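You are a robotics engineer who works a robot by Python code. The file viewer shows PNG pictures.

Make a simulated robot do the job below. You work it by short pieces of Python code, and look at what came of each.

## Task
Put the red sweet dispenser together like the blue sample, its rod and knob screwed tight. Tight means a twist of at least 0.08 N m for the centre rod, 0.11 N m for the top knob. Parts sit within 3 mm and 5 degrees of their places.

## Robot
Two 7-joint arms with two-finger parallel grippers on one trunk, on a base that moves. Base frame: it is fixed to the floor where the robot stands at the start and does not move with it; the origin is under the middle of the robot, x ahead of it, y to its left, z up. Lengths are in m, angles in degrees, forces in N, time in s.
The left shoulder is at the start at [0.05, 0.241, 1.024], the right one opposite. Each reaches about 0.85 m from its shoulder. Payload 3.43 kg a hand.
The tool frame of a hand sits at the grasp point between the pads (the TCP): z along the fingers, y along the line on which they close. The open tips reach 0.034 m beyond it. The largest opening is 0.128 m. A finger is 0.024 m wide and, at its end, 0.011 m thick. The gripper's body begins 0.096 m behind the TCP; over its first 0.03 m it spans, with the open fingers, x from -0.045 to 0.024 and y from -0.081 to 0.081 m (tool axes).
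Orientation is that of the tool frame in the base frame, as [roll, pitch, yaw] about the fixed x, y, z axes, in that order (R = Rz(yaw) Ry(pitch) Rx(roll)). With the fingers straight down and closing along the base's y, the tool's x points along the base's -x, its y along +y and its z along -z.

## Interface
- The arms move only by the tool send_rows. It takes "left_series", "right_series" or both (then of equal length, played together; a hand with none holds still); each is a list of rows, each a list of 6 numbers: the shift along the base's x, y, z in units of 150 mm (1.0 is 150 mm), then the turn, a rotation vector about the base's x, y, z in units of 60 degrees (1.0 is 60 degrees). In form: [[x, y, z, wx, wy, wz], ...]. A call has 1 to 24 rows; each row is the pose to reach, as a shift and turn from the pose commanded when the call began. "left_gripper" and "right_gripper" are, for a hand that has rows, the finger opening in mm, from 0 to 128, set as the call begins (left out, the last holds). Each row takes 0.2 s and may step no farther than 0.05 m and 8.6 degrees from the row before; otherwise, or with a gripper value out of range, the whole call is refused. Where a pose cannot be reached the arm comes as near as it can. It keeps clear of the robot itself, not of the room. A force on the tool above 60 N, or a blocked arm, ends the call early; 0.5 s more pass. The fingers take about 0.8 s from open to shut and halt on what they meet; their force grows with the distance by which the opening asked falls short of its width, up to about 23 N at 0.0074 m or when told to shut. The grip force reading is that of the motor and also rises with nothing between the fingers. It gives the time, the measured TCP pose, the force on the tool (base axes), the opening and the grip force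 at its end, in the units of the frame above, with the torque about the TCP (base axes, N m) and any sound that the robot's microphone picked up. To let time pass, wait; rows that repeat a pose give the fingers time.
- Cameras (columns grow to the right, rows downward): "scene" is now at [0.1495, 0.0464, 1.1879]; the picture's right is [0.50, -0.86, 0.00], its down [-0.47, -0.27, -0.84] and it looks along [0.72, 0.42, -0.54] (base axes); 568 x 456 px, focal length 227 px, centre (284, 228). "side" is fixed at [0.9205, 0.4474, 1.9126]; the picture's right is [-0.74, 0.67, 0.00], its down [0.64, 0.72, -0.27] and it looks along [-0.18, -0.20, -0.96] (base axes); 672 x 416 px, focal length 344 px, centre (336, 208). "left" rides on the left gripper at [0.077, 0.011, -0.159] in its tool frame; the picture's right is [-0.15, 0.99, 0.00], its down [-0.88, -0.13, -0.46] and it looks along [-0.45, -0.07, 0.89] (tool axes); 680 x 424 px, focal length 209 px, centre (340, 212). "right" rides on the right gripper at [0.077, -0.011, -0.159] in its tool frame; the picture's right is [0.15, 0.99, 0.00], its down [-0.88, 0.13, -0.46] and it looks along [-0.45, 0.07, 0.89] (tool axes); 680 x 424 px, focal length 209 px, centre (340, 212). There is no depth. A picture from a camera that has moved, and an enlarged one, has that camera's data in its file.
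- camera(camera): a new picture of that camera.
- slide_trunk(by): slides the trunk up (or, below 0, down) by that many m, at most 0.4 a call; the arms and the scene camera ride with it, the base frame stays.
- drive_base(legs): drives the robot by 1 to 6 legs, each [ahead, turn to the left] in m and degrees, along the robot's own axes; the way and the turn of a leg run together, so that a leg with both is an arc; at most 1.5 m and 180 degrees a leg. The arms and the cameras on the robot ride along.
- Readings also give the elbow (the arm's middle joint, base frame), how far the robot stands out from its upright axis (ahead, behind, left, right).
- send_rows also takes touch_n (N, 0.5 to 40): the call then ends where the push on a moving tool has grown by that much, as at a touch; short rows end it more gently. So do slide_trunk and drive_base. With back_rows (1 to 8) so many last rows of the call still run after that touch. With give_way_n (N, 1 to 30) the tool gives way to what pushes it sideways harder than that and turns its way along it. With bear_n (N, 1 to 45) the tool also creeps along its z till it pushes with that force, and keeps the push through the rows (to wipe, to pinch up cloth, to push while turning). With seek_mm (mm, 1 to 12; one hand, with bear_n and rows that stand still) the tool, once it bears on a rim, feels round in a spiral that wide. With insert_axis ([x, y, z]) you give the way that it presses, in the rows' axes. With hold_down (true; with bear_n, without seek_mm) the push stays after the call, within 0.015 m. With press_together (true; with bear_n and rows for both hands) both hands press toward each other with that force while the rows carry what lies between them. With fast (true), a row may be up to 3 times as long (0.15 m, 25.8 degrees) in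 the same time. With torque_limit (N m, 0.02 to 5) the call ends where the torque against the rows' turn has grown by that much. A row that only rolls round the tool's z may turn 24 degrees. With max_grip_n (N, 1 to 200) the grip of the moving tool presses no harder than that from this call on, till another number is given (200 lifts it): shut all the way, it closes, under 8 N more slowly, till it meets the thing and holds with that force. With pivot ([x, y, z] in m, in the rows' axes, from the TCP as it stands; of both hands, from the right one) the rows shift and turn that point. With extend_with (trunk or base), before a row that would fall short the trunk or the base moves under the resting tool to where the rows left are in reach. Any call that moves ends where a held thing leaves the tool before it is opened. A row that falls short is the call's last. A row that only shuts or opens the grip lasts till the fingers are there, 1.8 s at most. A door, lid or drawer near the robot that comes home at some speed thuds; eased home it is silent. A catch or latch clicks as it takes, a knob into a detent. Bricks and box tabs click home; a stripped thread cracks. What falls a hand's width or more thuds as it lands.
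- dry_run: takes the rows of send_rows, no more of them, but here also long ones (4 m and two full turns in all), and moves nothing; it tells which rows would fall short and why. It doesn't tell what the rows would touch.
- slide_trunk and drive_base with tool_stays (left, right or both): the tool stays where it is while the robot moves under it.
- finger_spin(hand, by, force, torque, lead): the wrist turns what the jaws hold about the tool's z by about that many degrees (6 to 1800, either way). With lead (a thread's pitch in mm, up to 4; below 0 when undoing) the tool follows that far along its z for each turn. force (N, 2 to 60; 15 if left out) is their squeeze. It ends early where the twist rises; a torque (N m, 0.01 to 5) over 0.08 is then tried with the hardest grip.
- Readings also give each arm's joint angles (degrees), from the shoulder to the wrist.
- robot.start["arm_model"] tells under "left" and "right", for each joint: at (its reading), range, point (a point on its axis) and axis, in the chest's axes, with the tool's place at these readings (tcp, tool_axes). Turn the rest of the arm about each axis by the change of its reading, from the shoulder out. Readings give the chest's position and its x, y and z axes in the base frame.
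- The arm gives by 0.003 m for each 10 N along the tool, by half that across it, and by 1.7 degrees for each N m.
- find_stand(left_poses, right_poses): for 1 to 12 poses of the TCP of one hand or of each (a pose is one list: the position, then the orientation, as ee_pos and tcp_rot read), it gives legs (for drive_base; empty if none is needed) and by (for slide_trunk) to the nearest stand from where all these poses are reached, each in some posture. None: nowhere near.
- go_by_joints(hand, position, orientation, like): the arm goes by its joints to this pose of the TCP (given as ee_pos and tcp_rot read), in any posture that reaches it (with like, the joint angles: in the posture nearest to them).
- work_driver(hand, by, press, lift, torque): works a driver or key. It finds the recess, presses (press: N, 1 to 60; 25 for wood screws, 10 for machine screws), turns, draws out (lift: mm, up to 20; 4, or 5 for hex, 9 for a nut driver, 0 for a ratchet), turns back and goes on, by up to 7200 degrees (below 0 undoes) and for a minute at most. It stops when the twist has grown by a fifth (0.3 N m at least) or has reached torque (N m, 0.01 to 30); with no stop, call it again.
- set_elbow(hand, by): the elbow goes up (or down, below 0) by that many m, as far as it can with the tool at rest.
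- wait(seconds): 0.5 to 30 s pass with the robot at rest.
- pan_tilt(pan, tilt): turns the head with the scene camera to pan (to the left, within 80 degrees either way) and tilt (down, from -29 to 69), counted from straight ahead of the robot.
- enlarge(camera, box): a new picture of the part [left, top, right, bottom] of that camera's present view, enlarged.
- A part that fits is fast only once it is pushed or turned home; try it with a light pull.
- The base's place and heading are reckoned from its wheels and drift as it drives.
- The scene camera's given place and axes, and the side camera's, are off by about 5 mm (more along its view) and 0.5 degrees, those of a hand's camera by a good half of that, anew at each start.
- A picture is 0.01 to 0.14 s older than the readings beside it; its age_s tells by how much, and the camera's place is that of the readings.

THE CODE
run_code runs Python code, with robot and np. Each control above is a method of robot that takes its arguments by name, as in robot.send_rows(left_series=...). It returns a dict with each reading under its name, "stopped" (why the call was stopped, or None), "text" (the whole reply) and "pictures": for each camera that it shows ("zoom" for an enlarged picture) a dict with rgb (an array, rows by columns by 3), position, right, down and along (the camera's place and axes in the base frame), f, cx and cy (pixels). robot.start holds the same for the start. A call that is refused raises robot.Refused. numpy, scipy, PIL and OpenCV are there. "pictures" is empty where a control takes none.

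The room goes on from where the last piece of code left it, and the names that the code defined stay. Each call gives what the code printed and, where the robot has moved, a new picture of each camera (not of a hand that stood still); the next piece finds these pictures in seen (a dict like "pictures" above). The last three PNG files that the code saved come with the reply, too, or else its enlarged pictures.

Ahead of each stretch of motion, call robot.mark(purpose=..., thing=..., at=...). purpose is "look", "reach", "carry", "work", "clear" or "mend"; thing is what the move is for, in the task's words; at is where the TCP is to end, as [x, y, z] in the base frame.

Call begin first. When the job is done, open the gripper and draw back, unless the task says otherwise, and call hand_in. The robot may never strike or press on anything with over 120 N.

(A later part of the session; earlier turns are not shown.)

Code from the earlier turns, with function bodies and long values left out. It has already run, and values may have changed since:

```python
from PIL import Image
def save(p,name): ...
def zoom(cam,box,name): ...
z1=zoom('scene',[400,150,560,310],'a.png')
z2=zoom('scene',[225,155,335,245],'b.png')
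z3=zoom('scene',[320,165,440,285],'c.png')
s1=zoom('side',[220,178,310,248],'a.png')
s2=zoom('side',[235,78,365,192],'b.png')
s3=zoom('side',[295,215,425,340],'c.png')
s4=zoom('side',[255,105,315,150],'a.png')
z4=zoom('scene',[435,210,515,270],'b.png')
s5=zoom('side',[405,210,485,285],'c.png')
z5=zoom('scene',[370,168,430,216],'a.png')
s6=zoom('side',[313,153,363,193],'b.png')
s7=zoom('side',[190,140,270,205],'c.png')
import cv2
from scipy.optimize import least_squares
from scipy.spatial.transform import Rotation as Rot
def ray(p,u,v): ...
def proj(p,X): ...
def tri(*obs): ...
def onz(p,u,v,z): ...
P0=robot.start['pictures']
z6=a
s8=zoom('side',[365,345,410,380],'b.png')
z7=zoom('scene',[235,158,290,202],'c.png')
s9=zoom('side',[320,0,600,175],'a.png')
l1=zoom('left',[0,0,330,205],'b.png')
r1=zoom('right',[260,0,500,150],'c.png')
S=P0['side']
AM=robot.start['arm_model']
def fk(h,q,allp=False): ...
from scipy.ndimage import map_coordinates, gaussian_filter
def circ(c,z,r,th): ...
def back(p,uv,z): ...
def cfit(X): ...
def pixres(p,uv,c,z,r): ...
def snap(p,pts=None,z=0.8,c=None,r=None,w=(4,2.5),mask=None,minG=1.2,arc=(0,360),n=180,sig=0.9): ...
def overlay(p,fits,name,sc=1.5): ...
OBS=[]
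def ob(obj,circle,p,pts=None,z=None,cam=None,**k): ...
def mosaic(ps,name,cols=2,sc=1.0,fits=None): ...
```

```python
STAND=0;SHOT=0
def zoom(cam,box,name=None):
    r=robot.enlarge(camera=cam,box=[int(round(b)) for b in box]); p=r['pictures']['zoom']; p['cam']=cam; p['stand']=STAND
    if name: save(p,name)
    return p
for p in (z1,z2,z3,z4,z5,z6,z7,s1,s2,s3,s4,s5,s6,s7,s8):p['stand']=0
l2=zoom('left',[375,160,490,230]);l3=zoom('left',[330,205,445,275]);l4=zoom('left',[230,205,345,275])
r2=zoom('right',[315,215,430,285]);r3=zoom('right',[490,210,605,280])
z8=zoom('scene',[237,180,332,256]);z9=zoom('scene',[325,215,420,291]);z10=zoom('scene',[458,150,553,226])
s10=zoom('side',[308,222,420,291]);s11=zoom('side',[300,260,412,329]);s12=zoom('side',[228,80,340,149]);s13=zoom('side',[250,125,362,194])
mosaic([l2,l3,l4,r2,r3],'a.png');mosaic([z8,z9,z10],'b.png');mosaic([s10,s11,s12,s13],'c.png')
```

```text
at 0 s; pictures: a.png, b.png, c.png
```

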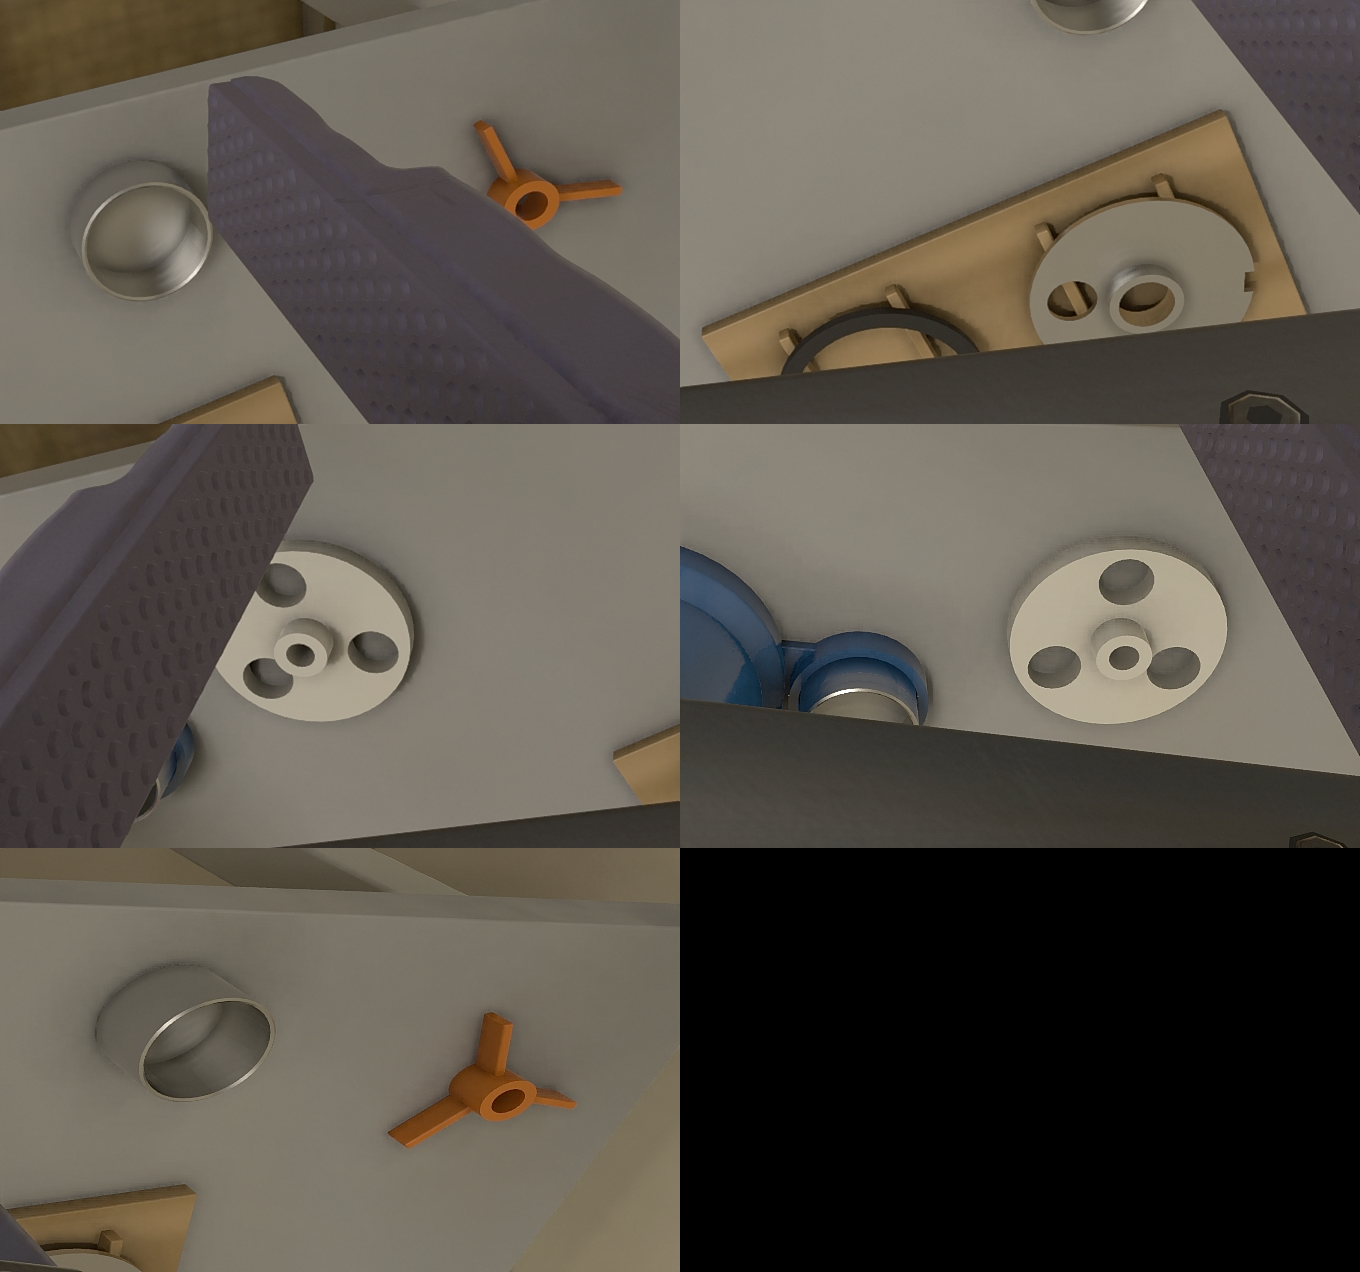

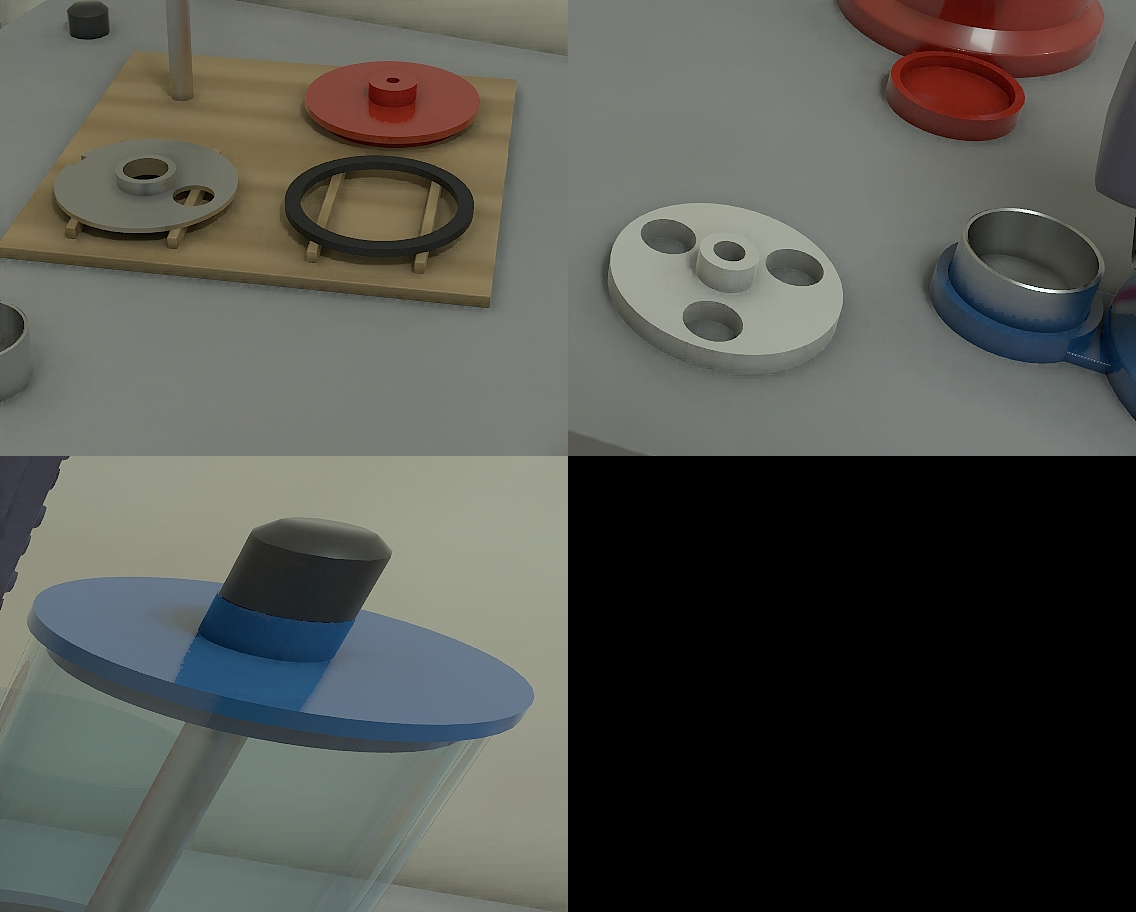

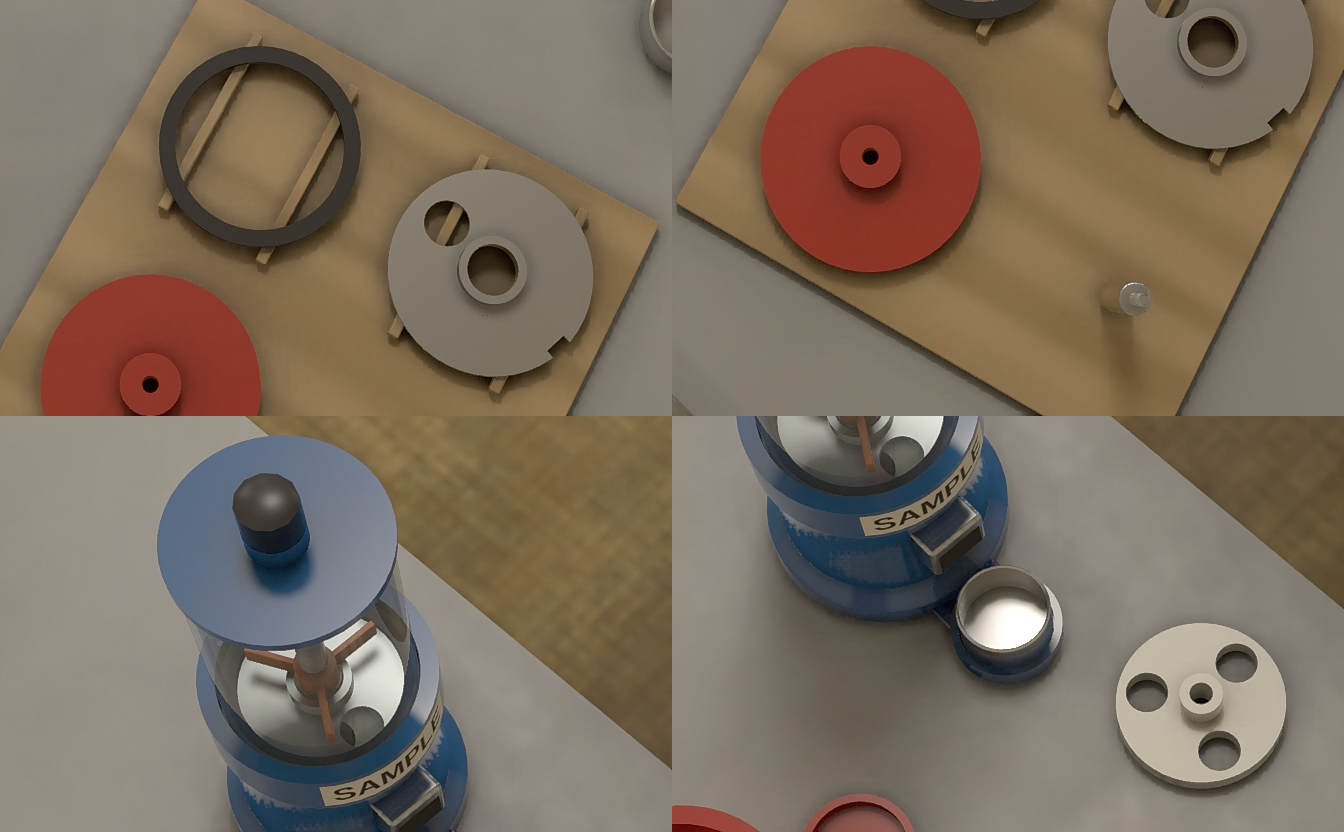

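```python
def snap(p,pts=None,z=0.8,c=None,r=None,w=(3,2,1.5),mask=None,minG=1.0,arc=(0,360),n=150,sig=0.9,ell=True,fixr=False):
    im=gaussian_filter(p['rgb'].astype(float),(sig,sig,0));H,W=im.shape[:2]
    q_=cor(p)
    if pts is not None: c,r=cfit(back(q_,pts,z))
    x=np.array([c[0],c[1],r,0,0],float);r0=r
    def res(x,uv):
        def f(q):
            D=back(q_,q,z)[:,:2]-x[:2];a=np.arctan2(D[:,1],D[:,0])
            return np.linalg.norm(D,axis=1)-x[2]*(1+x[3]*np.cos(2*a)+x[4]*np.sin(2*a))
        e=f(uv);return e/(2*np.hypot(f(uv+[.5,0])-e,f(uv+[0,.5])-e))
    for ww in w:
        th=np.radians(np.linspace(arc[0],arc[1],n,endpoint=False))
        g_=lambda th:proj(q_,circ(x[:2],z,x[2]*(1+x[3]*np.cos(2*th)+x[4]*np.sin(2*th)),th))
        u=g_(th);t=g_(th+1e-3)-u;t/=np.linalg.norm(t,axis=1)[:,None];nn=np.c_[t[:,1],-t[:,0]]
        s=np.arange(-ww-.5,ww+.51,0.25);out=[]
        for ui,ni in zip(u,nn):
            if not(ww+2<ui[0]<W-ww-2 and ww+2<ui[1]<H-ww-2):continue
            if mask is not None and not mask(*ui):continue
            q=ui+s[:,None]*ni-0.5
            pr=np.stack([map_coordinates(im[...,k],[q[:,1],q[:,0]],order=1) for k in range(3)],1)
            g=np.linalg.norm(pr[4:]-pr[:-4],axis=1);k=g.argmax()
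            if g[k]<minG or k==0 or k==len(g)-1:continue
            out.append(ui+s[k+2]*ni)
        uv=np.array(out)
        kk=30 if ell else 1e4
        x=least_squares(lambda x:np.r_[np.arcsinh(res(x,uv)*2)/2,x[3]*kk,x[4]*kk,(x[2]-r0)*(1e5 if fixr else 0)],x,loss='cauchy' if (ell and not fixr) else 'linear',f_scale=0.7,x_scale=1e-3).x
    e=res(x,uv);ok=abs(e)<0.9
    return dict(p=p,uv=uv[ok],c=x[:2],z=z,r=x[2],rms=e[ok].std(),n=ok.sum())
CAL={k:np.zeros(6) for k in('scene','side','left','right')}
ST={0:np.zeros(3)};REF=0
def cor(p,CAL_=None,ST_=None):
    c=(CAL_ or CAL)[p['cam']];R=np.array([p['right'],p['down'],p['along']]).T
    pos=np.array(p['position'])+R@c[:3];R=R@Rot.from_rotvec(c[3:]).as_matrix()
    if p['cam']!='side':
        s=(ST_ or ST).get(p['stand'],np.zeros(3));cs,sn=np.cos(s[2]),np.sin(s[2]);Rz=np.array([[cs,-sn,0],[sn,cs,0],[0,0,1]]);pos=Rz@pos+[s[0],s[1],0];R=Rz@R
    return dict(position=pos,right=R[:,0],down=R[:,1],along=R[:,2],f=p['f'],cx=p['cx'],cy=p['cy'])
def ob(obj,circle,p,pts=None,z=None,quiet=False,**k):
    f=snap(p,pts,z,**k);f.update(obj=obj,circle=circle);OBS.append(f)
    if not quiet: print(obj,circle,p['cam'],f['c'].round(4),round(z,4),'r',round(f['r'],4),'n',f['n'],'rms',round(f['rms'],2))
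    return f
OBS=[]
ob('base','rimo',z5,[(90,120),(511,175),(250,71),(350,220)],0.915,w=(5,3,2))
ob('base','rimi',z5,[(121,122),(476,167),(250,79),(340,204)],0.915,w=(5,3,2))
ob('base','rimo',s1,[(118,200),(378,190),(250,70),(245,319)],0.915)
ob('base','rimi',s1,[(138,200),(358,190),(250,88),(245,299)],0.915)
ob('wheel','top',s6,[(190,205),(485,205),(338,66),(338,342)],0.8)
ob('wheel','hub',s6,[(300,188),(376,188),(338,152),(338,223)],0.814)
ob('wheel','bore',s6,[(317,188),(358,188),(338,168),(338,207)],0.814)
ob('wheel','top',z9,[(42,255),(275,295),(130,203),(185,354)],0.8)
ob('wheel','bore',z9,[(145,250),(177,253),(161,241),(162,262)],0.814)
ob('wheel','top',r2,[(330,215),(547,200),(445,126),(430,299)],0.8)
ob('wheel','bore',r2,[(429,234),(459,233),(444,222),(444,245)],0.814)
ob('wheel','top',l4,[(413,215),(320,297),(300,127),(218,235)],0.8,mask=lambda u,v:u>275 or v>240)
ob('wheel','bore',l4,[(287,230),(314,232),(300,220),(301,242)],0.814)
ob('plate','top',s10,[(388,272),(593,272),(490,170),(490,376)],0.808)
ob('plate','hub',s10,[(459,270),(526,270),(492,236),(492,304)],0.816)
ob('plate','bore',s10,[(467,270),(518,270),(492,244),(492,295)],0.816)
ob('plate','top',z8,[(55,186),(238,180),(147,140),(147,228)],0.808,w=(2,1.5))
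ob('plate','bore',z8,[(122,169),(168,168),(145,158),(145,179)],0.816,w=(2,1.5))
ob('plate','top',l3,[(351,300),(470,198),(574,262),(400,218)],0.808,mask=lambda u,v:v<310)
ob('plate','bore',l3,[(440,303),(495,299),(467,279),(468,323)],0.816)
ob('lid','top',s11,[(89,158),(309,158),(199,46),(199,271)],0.808)
ob('lid','hub',s11,[(168,156),(229,156),(198,125),(198,187)],0.821)
ob('lid','bore',s11,[(190,156),(207,156),(198,148),(198,165)],0.821,w=(2,1.5),n=50)
ob('lid','bore',z8,[(386,80),(399,80),(393,77.5),(393,83)],0.821,w=(1.5,1),n=40)
ob('lid','top',z8,[(306,98),(480,101),(393,62),(393,137)],0.808,w=(2,1.5))
ob('ring','out',s10,[(160,146),(361,146),(260,46),(260,247)],0.81)
ob('ring','in',s10,[(176,146),(344,146),(260,63),(260,230)],0.81)
ob('ring','out',z8,[(285,200),(474,203),(380,156),(380,249)],0.81,w=(2,1.5),mask=lambda u,v:v<200)
ob('ring','in',z8,[(301,200),(458,203),(380,162),(380,240)],0.81,w=(2,1.5),mask=lambda u,v:v>208)
ob('cup','rimi',z6,[(381,274),(507,256),(455,231),(440,300)],0.815,w=(2,1.5))
ob('cup','rimi',r3,[(144,218),(271,182),(230,152),(185,249)],0.815,w=(2,1.5))
ob('cup','rimi',l2,[(86,248),(209,235),(150,186),(145,296)],0.815,w=(2,1.5))
ob('cup','rimi',s5,[(178,84),(266,86),(222,42),(222,126)],0.815,w=(1.5,1))
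ob('star','bore',s5,[(395,312),(418,312),(406,301),(406,323)],0.8,w=(2,1.5))
ob('star','bore',z6,[(180,171),(209,167),(195,162),(195,176)],0.8,w=(2,1.5))
ob('star','bore',l2,[(516,209),(548,201),(533,191),(530,219)],0.8,w=(2,1.5))
ob('star','bore',r3,[(492,258),(525,248),(512,242),(503,264)],0.8,w=(2,1.5))
ob('star','hub',s5,[(386,312),(427,312),(406,292),(406,332)],0.8,w=(2,1.5))
ob('star','hub',z6,[(168,173),(220,165),(195,157),(195,182)],0.8,w=(2,1.5))
ob('holder','rimi',s1,[(383,115),(481,112),(432,66),(432,160)],0.8,w=(2.5,1.5))
ob('holder','rimi',z9,[(330,78),(446,94),(385,56),(395,116)],0.8,w=(2.5,1.5))
ob('blue','lid',s12,[(158,128),(397,118),(280,19),(275,227)],1.04)
ob('blue','lid',z10,[(33,150),(534,238),(130,121),(420,268),(250,245)],1.04,mask=lambda u,v:not(215<u<370 and v<180),w=(4,3,2))
C={};ZR={}
SAMEZ={('base','rimi'):('base','rimo'),('wheel','hub'):('wheel','bore'),('plate','hub'):('plate','bore'),('lid','hub'):('lid','bore'),('ring','in'):('ring','out'),('star','hub'):('star','bore')}
EXTRA=[]
def BA(show=True):
    global CAL,ST,C,ZR
    objs=sorted({o['obj'] for o in OBS});cs=sorted({(o['obj'],o['circle']) for o in OBS});cams=list(CAL);sts=[s for s in ST if s!=REF]
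    for o in OBS:
        C.setdefault(o['obj'],o['c'].copy());ZR.setdefault((o['obj'],o['circle']),np.array([o['z'],o['r']]))
    x0=np.concatenate([CAL[c] for c in cams]+[ST[s] for s in sts]+[C[o] for o in objs]+[ZR[c] for c in cs])
    def un(x):
        i=0;a={};s_={REF:np.zeros(3)};c_={};z_={}
        for c in cams:a[c]=x[i:i+6];i+=6
        for s in sts:s_[s]=x[i:i+3];i+=3
        for o in objs:c_[o]=x[i:i+2];i+=2
        for c in cs:z_[c]=x[i:i+2];i+=2
        return a,s_,c_,z_
    U=[o['uv'][np.linspace(0,len(o['uv'])-1,min(30,len(o['uv']))).astype(int)] for o in OBS]
    def f(x,each=False):
        a,s_,c_,z_=un(x);R=[];cc={}
        for o,u in zip(OBS,U):
            k=id(o['p'])
            if k not in cc:cc[k]=cor(o['p'],a,s_)
            z,r=z_[o['obj'],o['circle']];e=pixres(cc[k],u,c_[o['obj']],z,r)
            R.append(e if each else np.arcsinh(e*o.get('w',1))*0.5)
        if each:return R
        for c in cams:
            k=1 if c in('scene','side') else 0.55
            R.append(a[c]/(k*np.array([.004,.004,.007,.007,.007,.007])))
        for s in sts:R.append(s_[s]/[.02,.02,.03])
        for k,v in SAMEZ.items():
            if k in z_ and v in z_:R.append([(z_[k][0]-z_[v][0])/1e-4])
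        for e in EXTRA:R.append(np.atleast_1d(e(a,s_,c_,z_)))
        R.append((x-x0)/1.0)
        return np.concatenate(R)
    sol=least_squares(f,x0,x_scale=1e-3,max_nfev=25);a,s_,c_,z_=un(sol.x)
    CAL,ST=a,s_;C.update(c_);ZR.update(z_)
    if show:
        sd=un(np.sqrt(np.diag(np.linalg.inv(sol.jac.T@sol.jac))))
        for c in cams:print(c,(CAL[c][:3]*1e3).round(1),np.degrees(CAL[c][3:]).round(2),'sd',(sd[0][c][:3]*1e3).round(1))
        for s in sts:print('stand',s,(ST[s][:2]*1e3).round(1),np.degrees(ST[s][2]).round(2))
        for o in objs:print(o,C[o].round(4),(sd[2][o]*1e3).round(1),{k[1]:tuple(float(t) for t in v.round(4)) for k,v in z_.items() if k[0]==o})
        print('bad',[(i,o['obj'],o['circle'],o['p']['cam'],round(float(np.sqrt((e**2).mean())),1)) for i,(o,e) in enumerate(zip(OBS,f(sol.x,True))) if np.sqrt((e**2).mean())>0.8])
BA()
```

```text
base rimo scene [0.9318 0.0685] 0.915 r 0.0662 n 149 rms 0.26
base rimi scene [0.9319 0.0685] 0.915 r 0.056 n 148 rms 0.25
base rimo side [0.9282 0.0684] 0.915 r 0.0657 n 146 rms 0.25
base rimi side [0.9282 0.0683] 0.915 r 0.0556 n 150 rms 0.24
wheel top side [0.6175 0.1203] 0.8 r 0.0493 n 150 rms 0.22
wheel hub side [0.6179 0.1207] 0.814 r 0.0124 n 150 rms 0.23
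wheel bore side [0.6178 0.1207] 0.814 r 0.0067 n 150 rms 0.21
wheel top scene [0.6198 0.12  ] 0.8 r 0.0487 n 149 rms 0.24
wheel bore scene [0.6181 0.1199] 0.814 r 0.0066 n 150 rms 0.2
wheel top right [0.6151 0.1155] 0.8 r 0.0485 n 150 rms 0.2
wheel bore right [0.6142 0.115 ] 0.814 r 0.0066 n 150 rms 0.18
wheel top left [0.6173 0.1277] 0.8 r 0.049 n 109 rms 0.21
wheel bore left [0.6165 0.1282] 0.814 r 0.0066 n 150 rms 0.2
plate top side [0.7132 0.4728] 0.808 r 0.0545 n 147 rms 0.21
plate hub side [0.7131 0.4729] 0.816 r 0.0179 n 150 rms 0.2
plate bore side [0.7131 0.4729] 0.816 r 0.0134 n 150 rms 0.24
plate top scene [0.7149 0.4668] 0.808 r 0.054 n 147 rms 0.25
plate bore scene [0.7153 0.4672] 0.816 r 0.0134 n 150 rms 0.22
plate top left [0.7081 0.4781] 0.808 r 0.0544 n 66 rms 0.37
plate bore left [0.7098 0.4781] 0.816 r 0.0134 n 150 rms 0.2
lid top side [0.8872 0.3966] 0.808 r 0.0577 n 150 rms 0.21
lid hub side [0.8872 0.3966] 0.821 r 0.0159 n 150 rms 0.2
lid bore side [0.8872 0.3966] 0.821 r 0.0042 n 50 rms 0.2
lid bore scene [0.8892 0.3927] 0.821 r 0.0041 n 40 rms 0.19
lid top scene [0.8918 0.3938] 0.808 r 0.0578 n 147 rms 0.24
ring out side [0.7589 0.3414] 0.81 r 0.0544 n 148 rms 0.3
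ring in side [0.759  0.3413] 0.81 r 0.0457 n 144 rms 0.27
ring out scene [0.7608 0.3376] 0.81 r 0.0541 n 76 rms 0.22
ring in scene [0.7606 0.3377] 0.81 r 0.0454 n 64 rms 0.17
cup rimi scene [0.5387 0.4455] 0.815 r 0.0251 n 150 rms 0.3
cup rimi right [0.5323 0.4419] 0.815 r 0.025 n 142 rms 0.29
cup rimi left [0.5326 0.4553] 0.815 r 0.0254 n 146 rms 0.33
cup rimi side [0.5341 0.4509] 0.815 r 0.0255 n 118 rms 0.39
star bore side [0.547  0.6171] 0.8 r 0.0067 n 150 rms 0.2
star bore scene [0.5552 0.612 ] 0.8 r 0.0066 n 150 rms 0.21
star bore left [0.5465 0.6214] 0.8 r 0.0066 n 150 rms 0.31
star bore right [0.5464 0.6089] 0.8 r 0.0067 n 150 rms 0.19
star hub side [0.547 0.617] 0.8 r 0.0116 n 149 rms 0.22
star hub scene [0.5551 0.6119] 0.8 r 0.0114 n 150 rms 0.23
holder rimi side [0.8218 0.0572] 0.8 r 0.0283 n 140 rms 0.23
holder rimi scene [0.8279 0.058 ] 0.8 r 0.0283 n 148 rms 0.22
blue lid side [ 0.6712 -0.0998] 1.04 r 0.058 n 143 rms 0.22
blue lid scene [ 0.6722 -0.0949] 1.04 r 0.058 n 130 rms 0.22
scene [ 0.4  0.  -7.8] [-0.48 -0.49  0.08] sd [1.9 2.2 2.3]
side [-0.1  2.8 -2. ] [-0.24 -0.09 -0.2 ] sd [2.7 3.  4.6]
left [-1.6  0.4  1.9] [ 0.12 -0.06  0.16] sd [1.8 1.7 2.4]
right [ 1.6 -0.3 -0.4] [0.03 0.05 0.03] sd [1.8 1.8 2.5]
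base [0.9352 0.0705] [3.5 2.1] {'rimi': (0.907, 0.0561), 'rimo': (0.907, 0.0662)}
blue [ 0.6774 -0.0981] [2.5 2.1] {'lid': (1.0354, 0.0582)}
cup [0.5367 0.4549] [2.2 2.3] {'rimi': (0.806, 0.0256)}
holder [0.8284 0.0594] [3.2 2. ] {'rimi': (0.7915, 0.0285)}
lid [0.8928 0.4014] [3.4 2.4] {'bore': (0.8104, 0.0042), 'hub': (0.8104, 0.0161), 'top': (0.7983, 0.0582)}
plate [0.7168 0.4778] [2.8 2.5] {'bore': (0.8059, 0.0136), 'hub': (0.8059, 0.018), 'top': (0.797, 0.0551)}
ring [0.7636 0.3451] [2.9 2.2] {'in': (0.7993, 0.0461), 'out': (0.7993, 0.055)}
star [0.5498 0.6223] [2.4 3.1] {'bore': (0.7931, 0.0067), 'hub': (0.7931, 0.0116)}
wheel [0.6219 0.1217] [2.4 1.7] {'bore': (0.8025, 0.0068), 'hub': (0.8025, 0.0126), 'top': (0.7894, 0.0497)}
bad [(18, 'plate', 'top', 'left', 2.1)]
at 0 s; pictures: none, as the robot has not moved
```

```python
del OBS[18]
def zr(p,c,pts,z0=0.9,r0=0.05):
    q=cor(p);s=least_squares(lambda x:pixres(q,np.array(pts,float),c,x[0],x[1]),[z0,r0],x_scale=1e-3);return s.x.round(4),abs(s.fun).max().round(1)
def zcyl(p,c,u,v,r,far=False):
    o,d=ray(cor(p),u,v);e=o[:2]-c;A=d[:2]@d[:2];B=e@d[:2];D=B*B-A*(e@e-r*r)
    t=(-B+(1 if far else -1)*np.sqrt(max(D,0)))/A;X=o+t*d
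    return round(X[2],4),round(float(np.linalg.norm(X[:2]-c)),4),round(np.degrees(np.arctan2(X[1]-c[1],X[0]-c[0])),1)
def pol(p,c,u,v,z):
    D=back(cor(p),[(u,v)],z)[0,:2]-c;return round(float(np.linalg.norm(D)),4),round(float(np.degrees(np.arctan2(D[1],D[0]))),1)
def elev(p,c,zlo,zhi,rr,ppm=6,gam=0.6):
    q=cor(p);d=np.r_[c,0]-q['position'];d[2]=0;d/=np.linalg.norm(d);t=np.array([d[1],-d[0],0])
    s=np.arange(-rr,rr,1e-3/ppm);z=np.arange(zhi,zlo,-1e-3/ppm);Sg,Z=np.meshgrid(s,z)
    X=np.r_[c,0]+Sg.reshape(-1,1)*t+Z.reshape(-1,1)*[0,0,1];uv=(proj(q,X)-.5).astype(np.float32).reshape(*Z.shape,2)
    im=cv2.remap(p['rgb'],uv[...,0],uv[...,1],cv2.INTER_CUBIC);im=(255*(im/255.)**gam).astype(np.uint8)
    for zz in np.arange(np.ceil(zlo*200)/200,zhi,0.005):
        y=int((zhi-zz)*1e3*ppm);cv2.line(im,(0,y),(12,y),(255,255,0),1);cv2.putText(im,'%d'%round(zz*1e3),(14,y+4),0,0.35,(255,255,0));cv2.circle(im,(im.shape[1]//2,y),1,(255,255,0),-1)
    return im
def plan(p,c,z,rr,ppm=4,gam=0.6,rings=()):
    q=cor(p);s=np.arange(rr,-rr,-1e-3/ppm);Y,Xx=np.meshgrid(s,s)
    X=np.c_[c[0]+Xx.ravel(),c[1]+Y.ravel(),np.full(Y.size,z)];uv=(proj(q,X)-.5).astype(np.float32).reshape(*Y.shape,2)
    im=cv2.remap(p['rgb'],uv[...,0],uv[...,1],cv2.INTER_CUBIC);im=(255*(im/255.)**gam).astype(np.uint8);m=int(round(rr*1e3*ppm))
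    cv2.drawMarker(im,(m,m),(0,255,255),0,8,1)
    for r in rings:
        for a in np.radians(np.arange(0,360,10)):cv2.circle(im,(int(round(m-r*1e3*ppm*np.sin(a))),int(round(m-r*1e3*ppm*np.cos(a)))),1,(0,255,255),-1)
    return im
def hcat(ims,name):
    h=max(i.shape[0] for i in ims);Image.fromarray(np.hstack([np.pad(i,((0,h-i.shape[0]),(0,4),(0,0))) for i in ims])).save(name)
def big(p,box,sc=3,gam=0.6):
    im=p['rgb'][box[1]:box[3],box[0]:box[2]];im=cv2.resize(im,None,fx=sc,fy=sc,interpolation=cv2.INTER_CUBIC);return (255*(im/255.)**gam).astype(np.uint8)
rod=tri((cor(z7),323,157),(cor(s11),462.5,299));print('rod shoulder',rod);C['rod']=rod[0][:2]
kn=tri((cor(z7),173,242),(cor(s8),334,205));print('knob',kn);C['knob']=kn[0][:2]
hcat([elev(z5,C['base'],0.87,0.945,0.03),elev(z7,C['rod'],0.775,0.925,0.025),elev(z7,C['knob'],0.765,0.82,0.025),elev(z1,C['blue'],0.88,1.08,0.03,4.5)],'a.png')
hcat([big(z5,[80,55,520,240],3,0.5)],'b.png')
hcat([plan(s1,C['base'],0.896,0.07,5,rings=(0.051,0.056)),plan(s4,C['blue'],0.914,0.07,5,rings=(0.04,))],'c.png')
```

```text
rod shoulder (array([0.8444, 0.5388, 0.8839]), [0.0001, 0.0001])
knob (array([0.9191, 0.6762, 0.7968]), [0.0002, 0.0002])
at 0 s; pictures: a.png, b.png, c.png
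```

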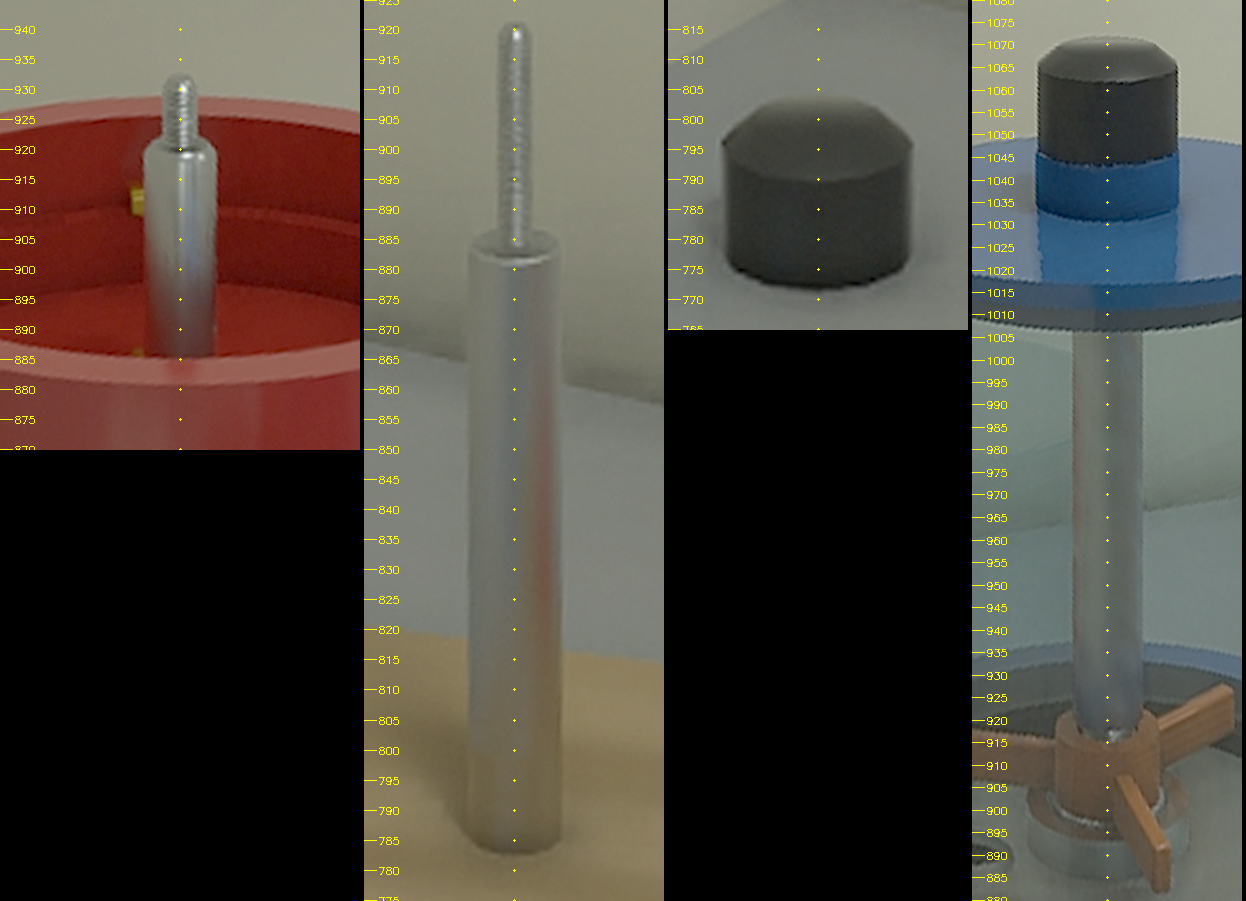

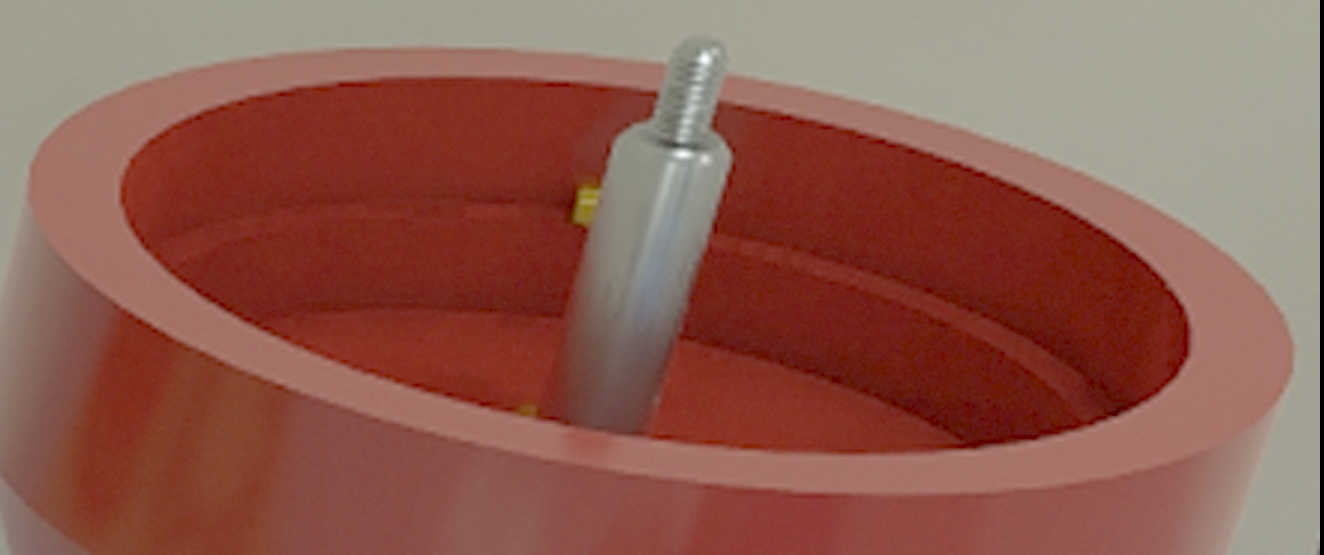

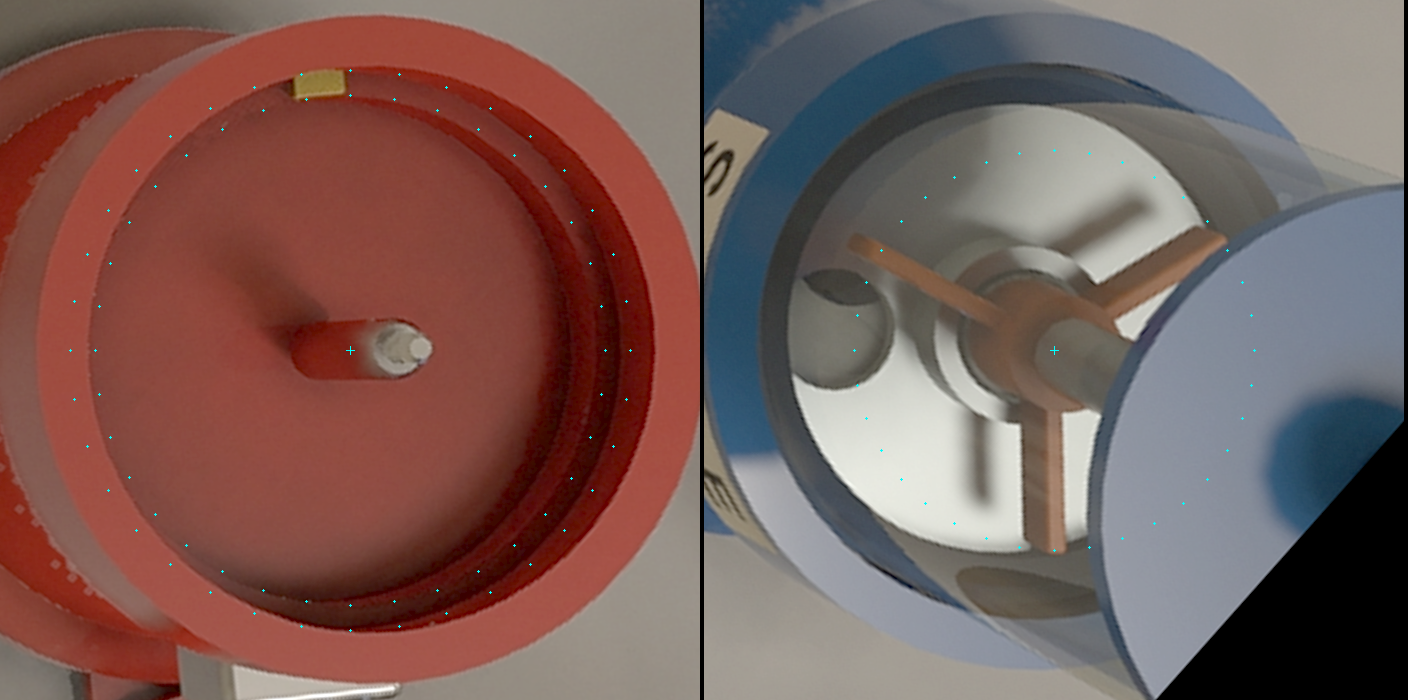

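```python
B=C['base']
def b5(u,v):return 80+u/3,55+v/3
print('ledge out',zcyl(z5,B,*b5(400,200),0.056,True),zcyl(z5,B,*b5(900,290),0.056,True))
print('ledge in',zcyl(z5,B,*b5(400,215),0.051,True),zcyl(z5,B,*b5(900,305),0.051,True))
print('floor',zcyl(z5,B,*b5(400,306),0.051,True),zcyl(z5,B,*b5(850,385),0.051,True))
print('key top front',zcyl(z5,B,*b5(585,199),0.0505,True),'bottom',zcyl(z5,B,*b5(583,224),0.0505,True))
print('key',pol(s1,B,178.5,274,0.892))
bc=tri((cor(z9),462,249),(cor(s13),331,193));print('blue cup',bc,np.degrees(np.arctan2(*(bc[0][:2]-C['blue'])[::-1])))
print('blue star tips',[tri((cor(z4),*a),(cor(s4),*b)) for a,b in [((120,137),(319,266)),((268,283),(383,86)),((399,198),(187,127))]])
print([pol(z4,C['blue'],*a,0.916) for a in [(120,137),(268,283),(399,198)]])
print('plate hole blue',pol(s4,C['blue'],367,246,0.892),pol(z4,C['blue'],107,220,0.892))
f=cfit(back(cor(s4),[(335,238),(348,245),(355,256),(357,266),(355,276)],0.8875));D=f[0]-C['blue'];print('pocket blue',f[1],np.linalg.norm(D),np.degrees(np.arctan2(D[1],D[0])))
print('pocket edge',[pol(s4,C['blue'],*a,0.8875) for a in [(335,238),(348,245),(355,256),(357,266),(355,276)]])
print('wheel pockets',[pol(s6,C['wheel'],*a,0.7894) for a in [(244,186),(399,135),(370,287),(207,186)]])
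print('star arms',[pol(s5,C['star'],*a,0.790) for a in [(419,248),(333,326),(454,368)]])
print('plate notch',pol(s10,C['plate'],556,344,0.797),'hole',pol(s10,C['plate'],447,223,0.797),[pol(s10,C['plate'],*a,0.797) for a in [(546,350),(563,336)]])
print('wheel bottom',zcyl(z9,C['wheel'],175,373,0.0497),'plate bottom',zcyl(z8,C['plate'],147,232.5,0.055),'ring bottom',zcyl(z8,C['ring'],380,257,0.055),'lid edge bottom',zcyl(z8,C['lid'],393,142.5,0.058))
print('cup bottom',zcyl(z6,C['cup'],440,353,0.027),'star bottom',zcyl(z6,C['star'],205,208,0.0115))
print('board',tri((cor(z2),482,377),(cor(s3),279,13)),tri((cor(z2),64,337),(cor(s3),528,150)),tri((cor(z2),504,193),(cor(s3),139,262)))
print('rails',back(cor(s10),[(258,35),(164,210),(354,88),(261,263)],0.794).round(3))
g1=snap(s7,[(165,170),(290,59),(389,152),(270,266),(200,92)],0.915);g2=snap(s7,[(255,262),(360,162),(453,250),(345,349)],0.779)
print(g1['c'],g1['r'],g1['n'],g2['c'],g2['r'],g2['n'])
hcat([elev(z4,C['blue'],0.875,0.945,0.07,8)],'a.png')
hcat([elev(z10,C['blue'],0.99,1.08,0.07,8)],'b.png')
hcat([elev(z6,C['star'],0.76,0.82,0.045,8),overlay(s7,[g1,g2],None,1.2)],'c.png')
```

```text
ledge out (np.float64(0.8913), 0.056, np.float64(31.9)) (np.float64(0.8903), 0.056, np.float64(-28.2))
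ledge in (np.float64(0.8914), 0.051, np.float64(34.3)) (np.float64(0.8907), 0.051, np.float64(-31.9))
floor (np.float64(0.8795), 0.051, np.float64(30.8)) (np.float64(0.8795), 0.051, np.float64(-28.6))
key top front (np.float64(0.8946), 0.0505, np.float64(11.0)) bottom (np.float64(0.8915), 0.0505, np.float64(10.3))
key (0.0537, 5.3)
blue cup (array([0.6754, 0.0097, 0.8123]), [0.0003, 0.0003]) 91.06787682373921
blue star tips [(array([ 0.6983, -0.062 ,  0.9117]), [0.0016, 0.0016]), (array([ 0.6365, -0.099 ,  0.9108]), [0.0012, 0.0012]), (array([ 0.6991, -0.1329,  0.9132]), [0.0004, 0.0004])]
[(0.0387, 68.9), (0.051, 176.6), (0.0373, -63.8)]
plate hole blue (0.0332, 92.2) (0.0318, 82.7)
pocket blue 0.012010135434894466 0.03057607485225483 61.57387419856067
pocket edge [(0.0213, 78.6), (0.0262, 84.5), (0.0313, 83.8), (0.0351, 81.2), (0.0382, 77.3)]
wheel pockets [(0.0321, -52.3), (0.0321, -172.1), (0.0321, 68.1), (0.0444, -49.4)]
star arms [(0.0397, -148.9), (0.0435, -31.6), (0.0406, 87.0)]
plate notch (0.0506, 89.4) hole (0.0343, -90.9) [(0.0498, 82.3), (0.0504, 95.9)]
wheel bottom (np.float64(0.7788), 0.0497, np.float64(-152.9)) plate bottom (np.float64(0.7944), 0.055, np.float64(-144.6)) ring bottom (np.float64(0.7944), 0.055, np.float64(-152.2)) lid edge bottom (np.float64(0.7941), 0.058, np.float64(-152.7))
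cup bottom (np.float64(0.7803), 0.027, np.float64(-148.0)) star bottom (np.float64(0.7782), 0.0115, np.float64(-122.2))
board (array([0.7211, 0.2562, 0.7861]), [0.0006, 0.0006]) (array([0.6298, 0.5224, 0.7823]), [0.0003, 0.0003]) (array([0.9854, 0.3498, 0.7862]), [0.0006, 0.0006])
rails [[0.722 0.298 0.794]
 [0.826 0.336 0.794]
 [0.703 0.356 0.794]
 [0.805 0.392 0.794]]
[ 0.91385236 -0.10359717] 0.05469827460664501 138 [ 0.91382032 -0.10666611] 0.05500635553575672 109
at 0 s; pictures: a.png, b.png, c.png
```

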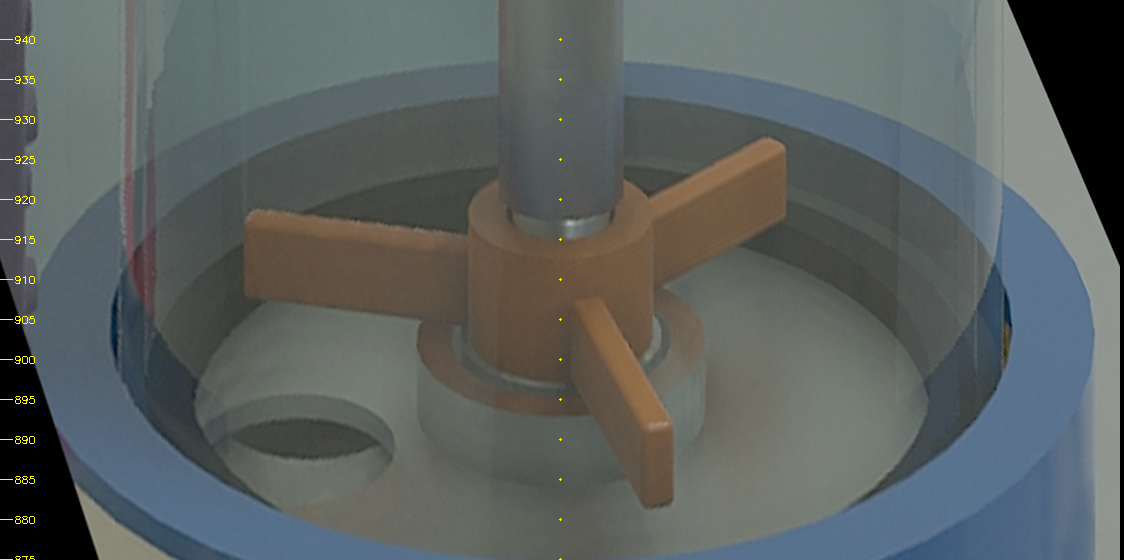

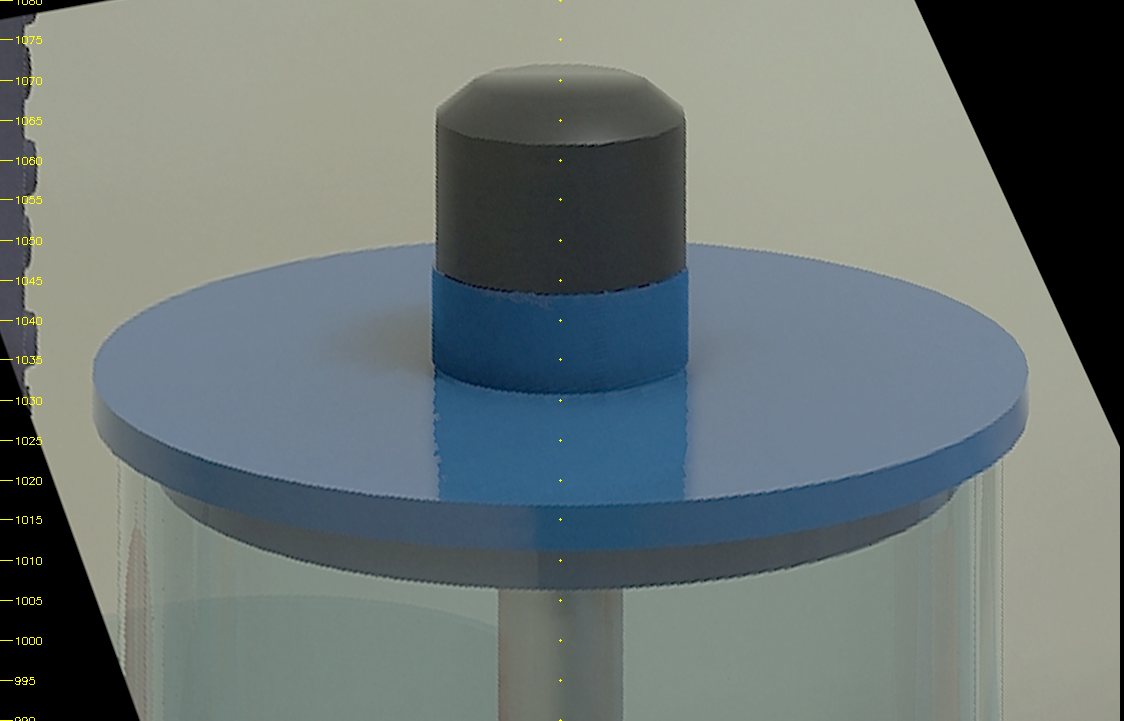

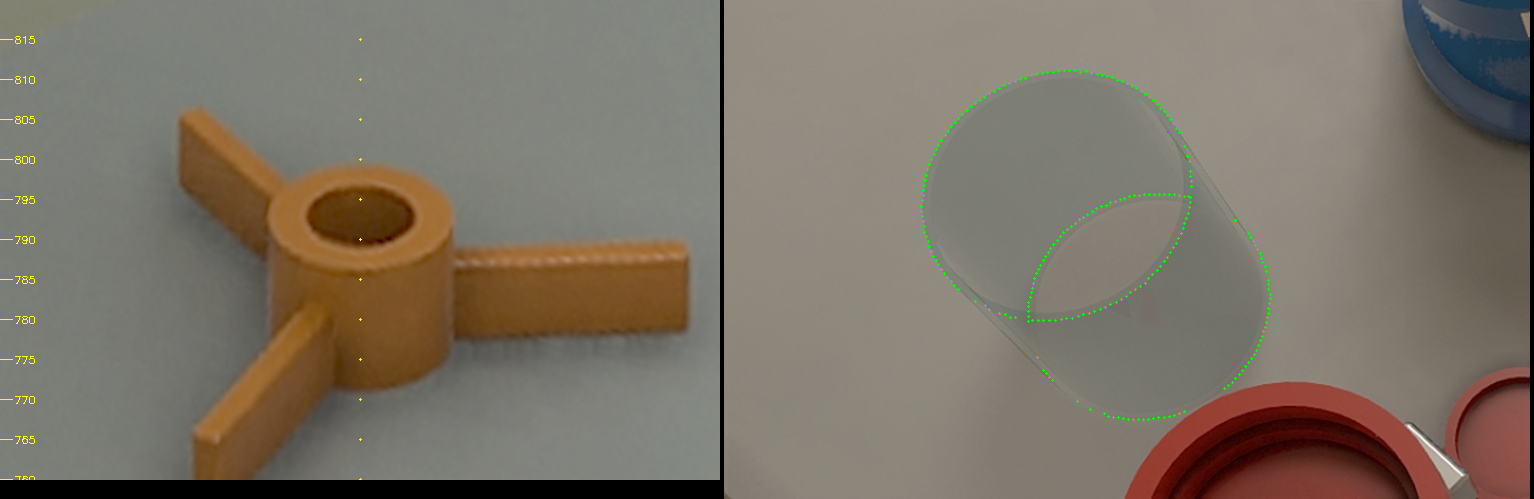

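```python
for a,b in [((185,353),(390,142)),((306,373),(349,101)),((168,420),(398,160))]:
    X=tri((cor(z5),*a),(cor(s1),*b));D=X[0][:2]-B;print(X,D@[np.cos(np.radians(185.8)),np.sin(np.radians(185.8))])
def Rt(yaw,tilt=0):
    # fingers down; yaw 0 = camera toward -x, closing along y; tilt>0 swings the tips away from the camera side
    return Rot.from_euler('z',yaw,degrees=True)*Rot.from_euler('y',-tilt,degrees=True)*Rot.from_euler('xyz',[180,0,180],degrees=True)
def ik(h,P,R,q0,wq=0.002):
    lo,hi=np.array(AM[h]['range']).T;q0=np.clip(q0,lo+1,hi-1)
    def f(q):
        p,r=fk(h,q);return np.r_[(p-P)*1000,np.degrees(Rot.from_matrix(r@R.T).as_rotvec())*3,(q-q0)*wq]
    s=least_squares(f,q0,bounds=(lo,hi));return s.x,np.linalg.norm(s.fun[:6])
rng=np.random.default_rng(0);lo,hi=np.array(AM['left']['range']).T
P=np.array([0.537,0.455,0.90-1.215])
for i in range(16):
    q,e=ik('left',P,Rt(20).as_matrix(),rng.uniform(lo,hi))
    if e<0.5:print(q.round(0),fk('left',q,True)[2][3].round(2))
print(robot.dry_run(left_series=[[(0.537-0.3805)/.15,(0.455-0.3264)/.15,(0.82-0.19-1.13)/.15,0,0,0],[(0.6-0.3805)/.15,(0.2-0.3264)/.15,(0.95-0.19-1.13)/.15,0,0,0]])['text'])
```

```text
(array([0.8609, 0.0807, 0.856 ]), [0.0008, 0.0008]) 0.07288819988015008
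(array([0.8633, 0.0458, 0.8564]), [0.0011, 0.0011]) 0.07402735095064587
(array([0.8627, 0.0812, 0.8292]), [0.0003, 0.0003]) 0.07104688645566677
[ 109.    8.  147.   64. -144.  -54.  -23.] [0.34 0.29 0.09]
[ 91.  -7. 108.  64. -99. -74. -36.] [ 0.36  0.22 -0.  ]
[  67.   53.  -64.   64. -105.   90. -152.] [ 0.24  0.48 -0.07]
[  88.   55. -102.   64.  -85.   77. -151.] [ 0.25  0.48 -0.01]
[  47.   21.   11.   64.    7. -114.   -0.] [ 0.27  0.36 -0.18]
[ 57.  49. -45.  64.  62. -97.  25.] [ 0.24  0.46 -0.11]
[  90.   54. -106.   64.  -83.   75. -151.] [ 0.25  0.48 -0.01]
left hand would fall short: row 1, 2 (row 1: joint 1, 2 at its end (1 is at the shoulder); short by 0.053 m and 0.0 degrees; another posture of the arm reaches the last pose; with extend_with the robot looks for a place from which the rows are in reach)
at 0 s; pictures: scene, side
```

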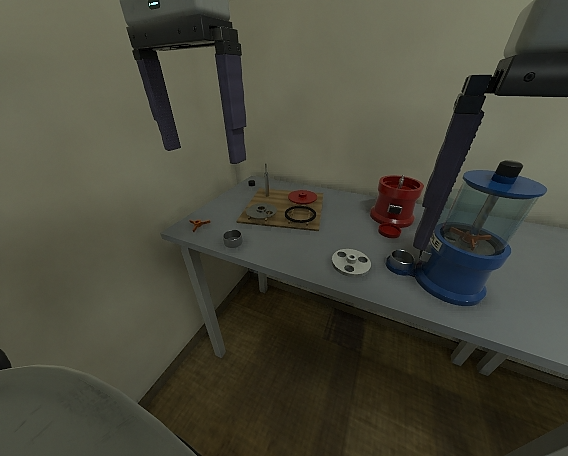

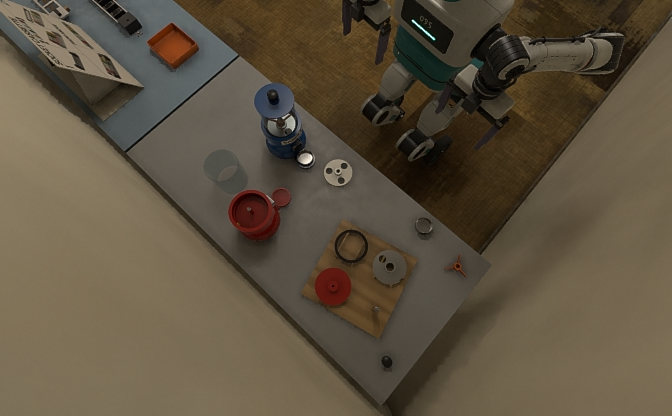

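```python
robot.mark(purpose='reach',thing='cup of the red dispenser',at=[0.537,0.455,0.825])
r=robot.slide_trunk(by=0.18);print(r['text'])
s9=zoom('side',[320,0,600,175],'a.png')
l1=zoom('left',[0,0,330,205],'b.png')
r1=zoom('right',[260,0,500,150],'c.png')
```

```text
clock: 2.8
left_ee_pos: [0.3807, 0.3273, 1.3091]
left_tcp_rot: [180.0, -0.1, -180.0]
left_force: [0.4, -0.8, 0.9]
left_moment: [-0.02, 0.01, 0.01]
left_grip_width: 0.1282
left_grip_force: 0.0
left_joint angles: [-12.8, 139.9, 38.2, 83.1, 138.6, -107.6, 24.4]
left_elbow: [0.1163, 0.4287, 1.4395]
right_ee_pos: [0.3696, -0.0518, 1.2667]
right_tcp_rot: [-180.0, 0.1, -179.9]
right_force: [-0.1, -0.4, 0.9]
right_moment: [0.0, -0.02, 0.03]
right_grip_width: 0.128
right_grip_force: 0.1
right_joint angles: [121.2, 16.9, -73.6, 85.4, -59.2, 115.0, -100.0]
right_elbow: [0.3052, -0.3141, 1.3625]
trunk travel left (down, up): [-0.375, 0.026]
robot x, y, heading: [-0.0017, 0.0017, -0.1]
stands out: [0.426, 0.28, 0.504, 0.379]
chest position: [0.0007, -0.0001, 1.2043]
chest axes: [[1.0, 0.0, -0.0001], [0.0, 1.0, 0.0001], [0.0001, -0.0001, 1.0]]
head pan, tilt: [30.2, 33.0]
at 3 s; pictures: scene, right, left, side, a.png, b.png, c.png
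```

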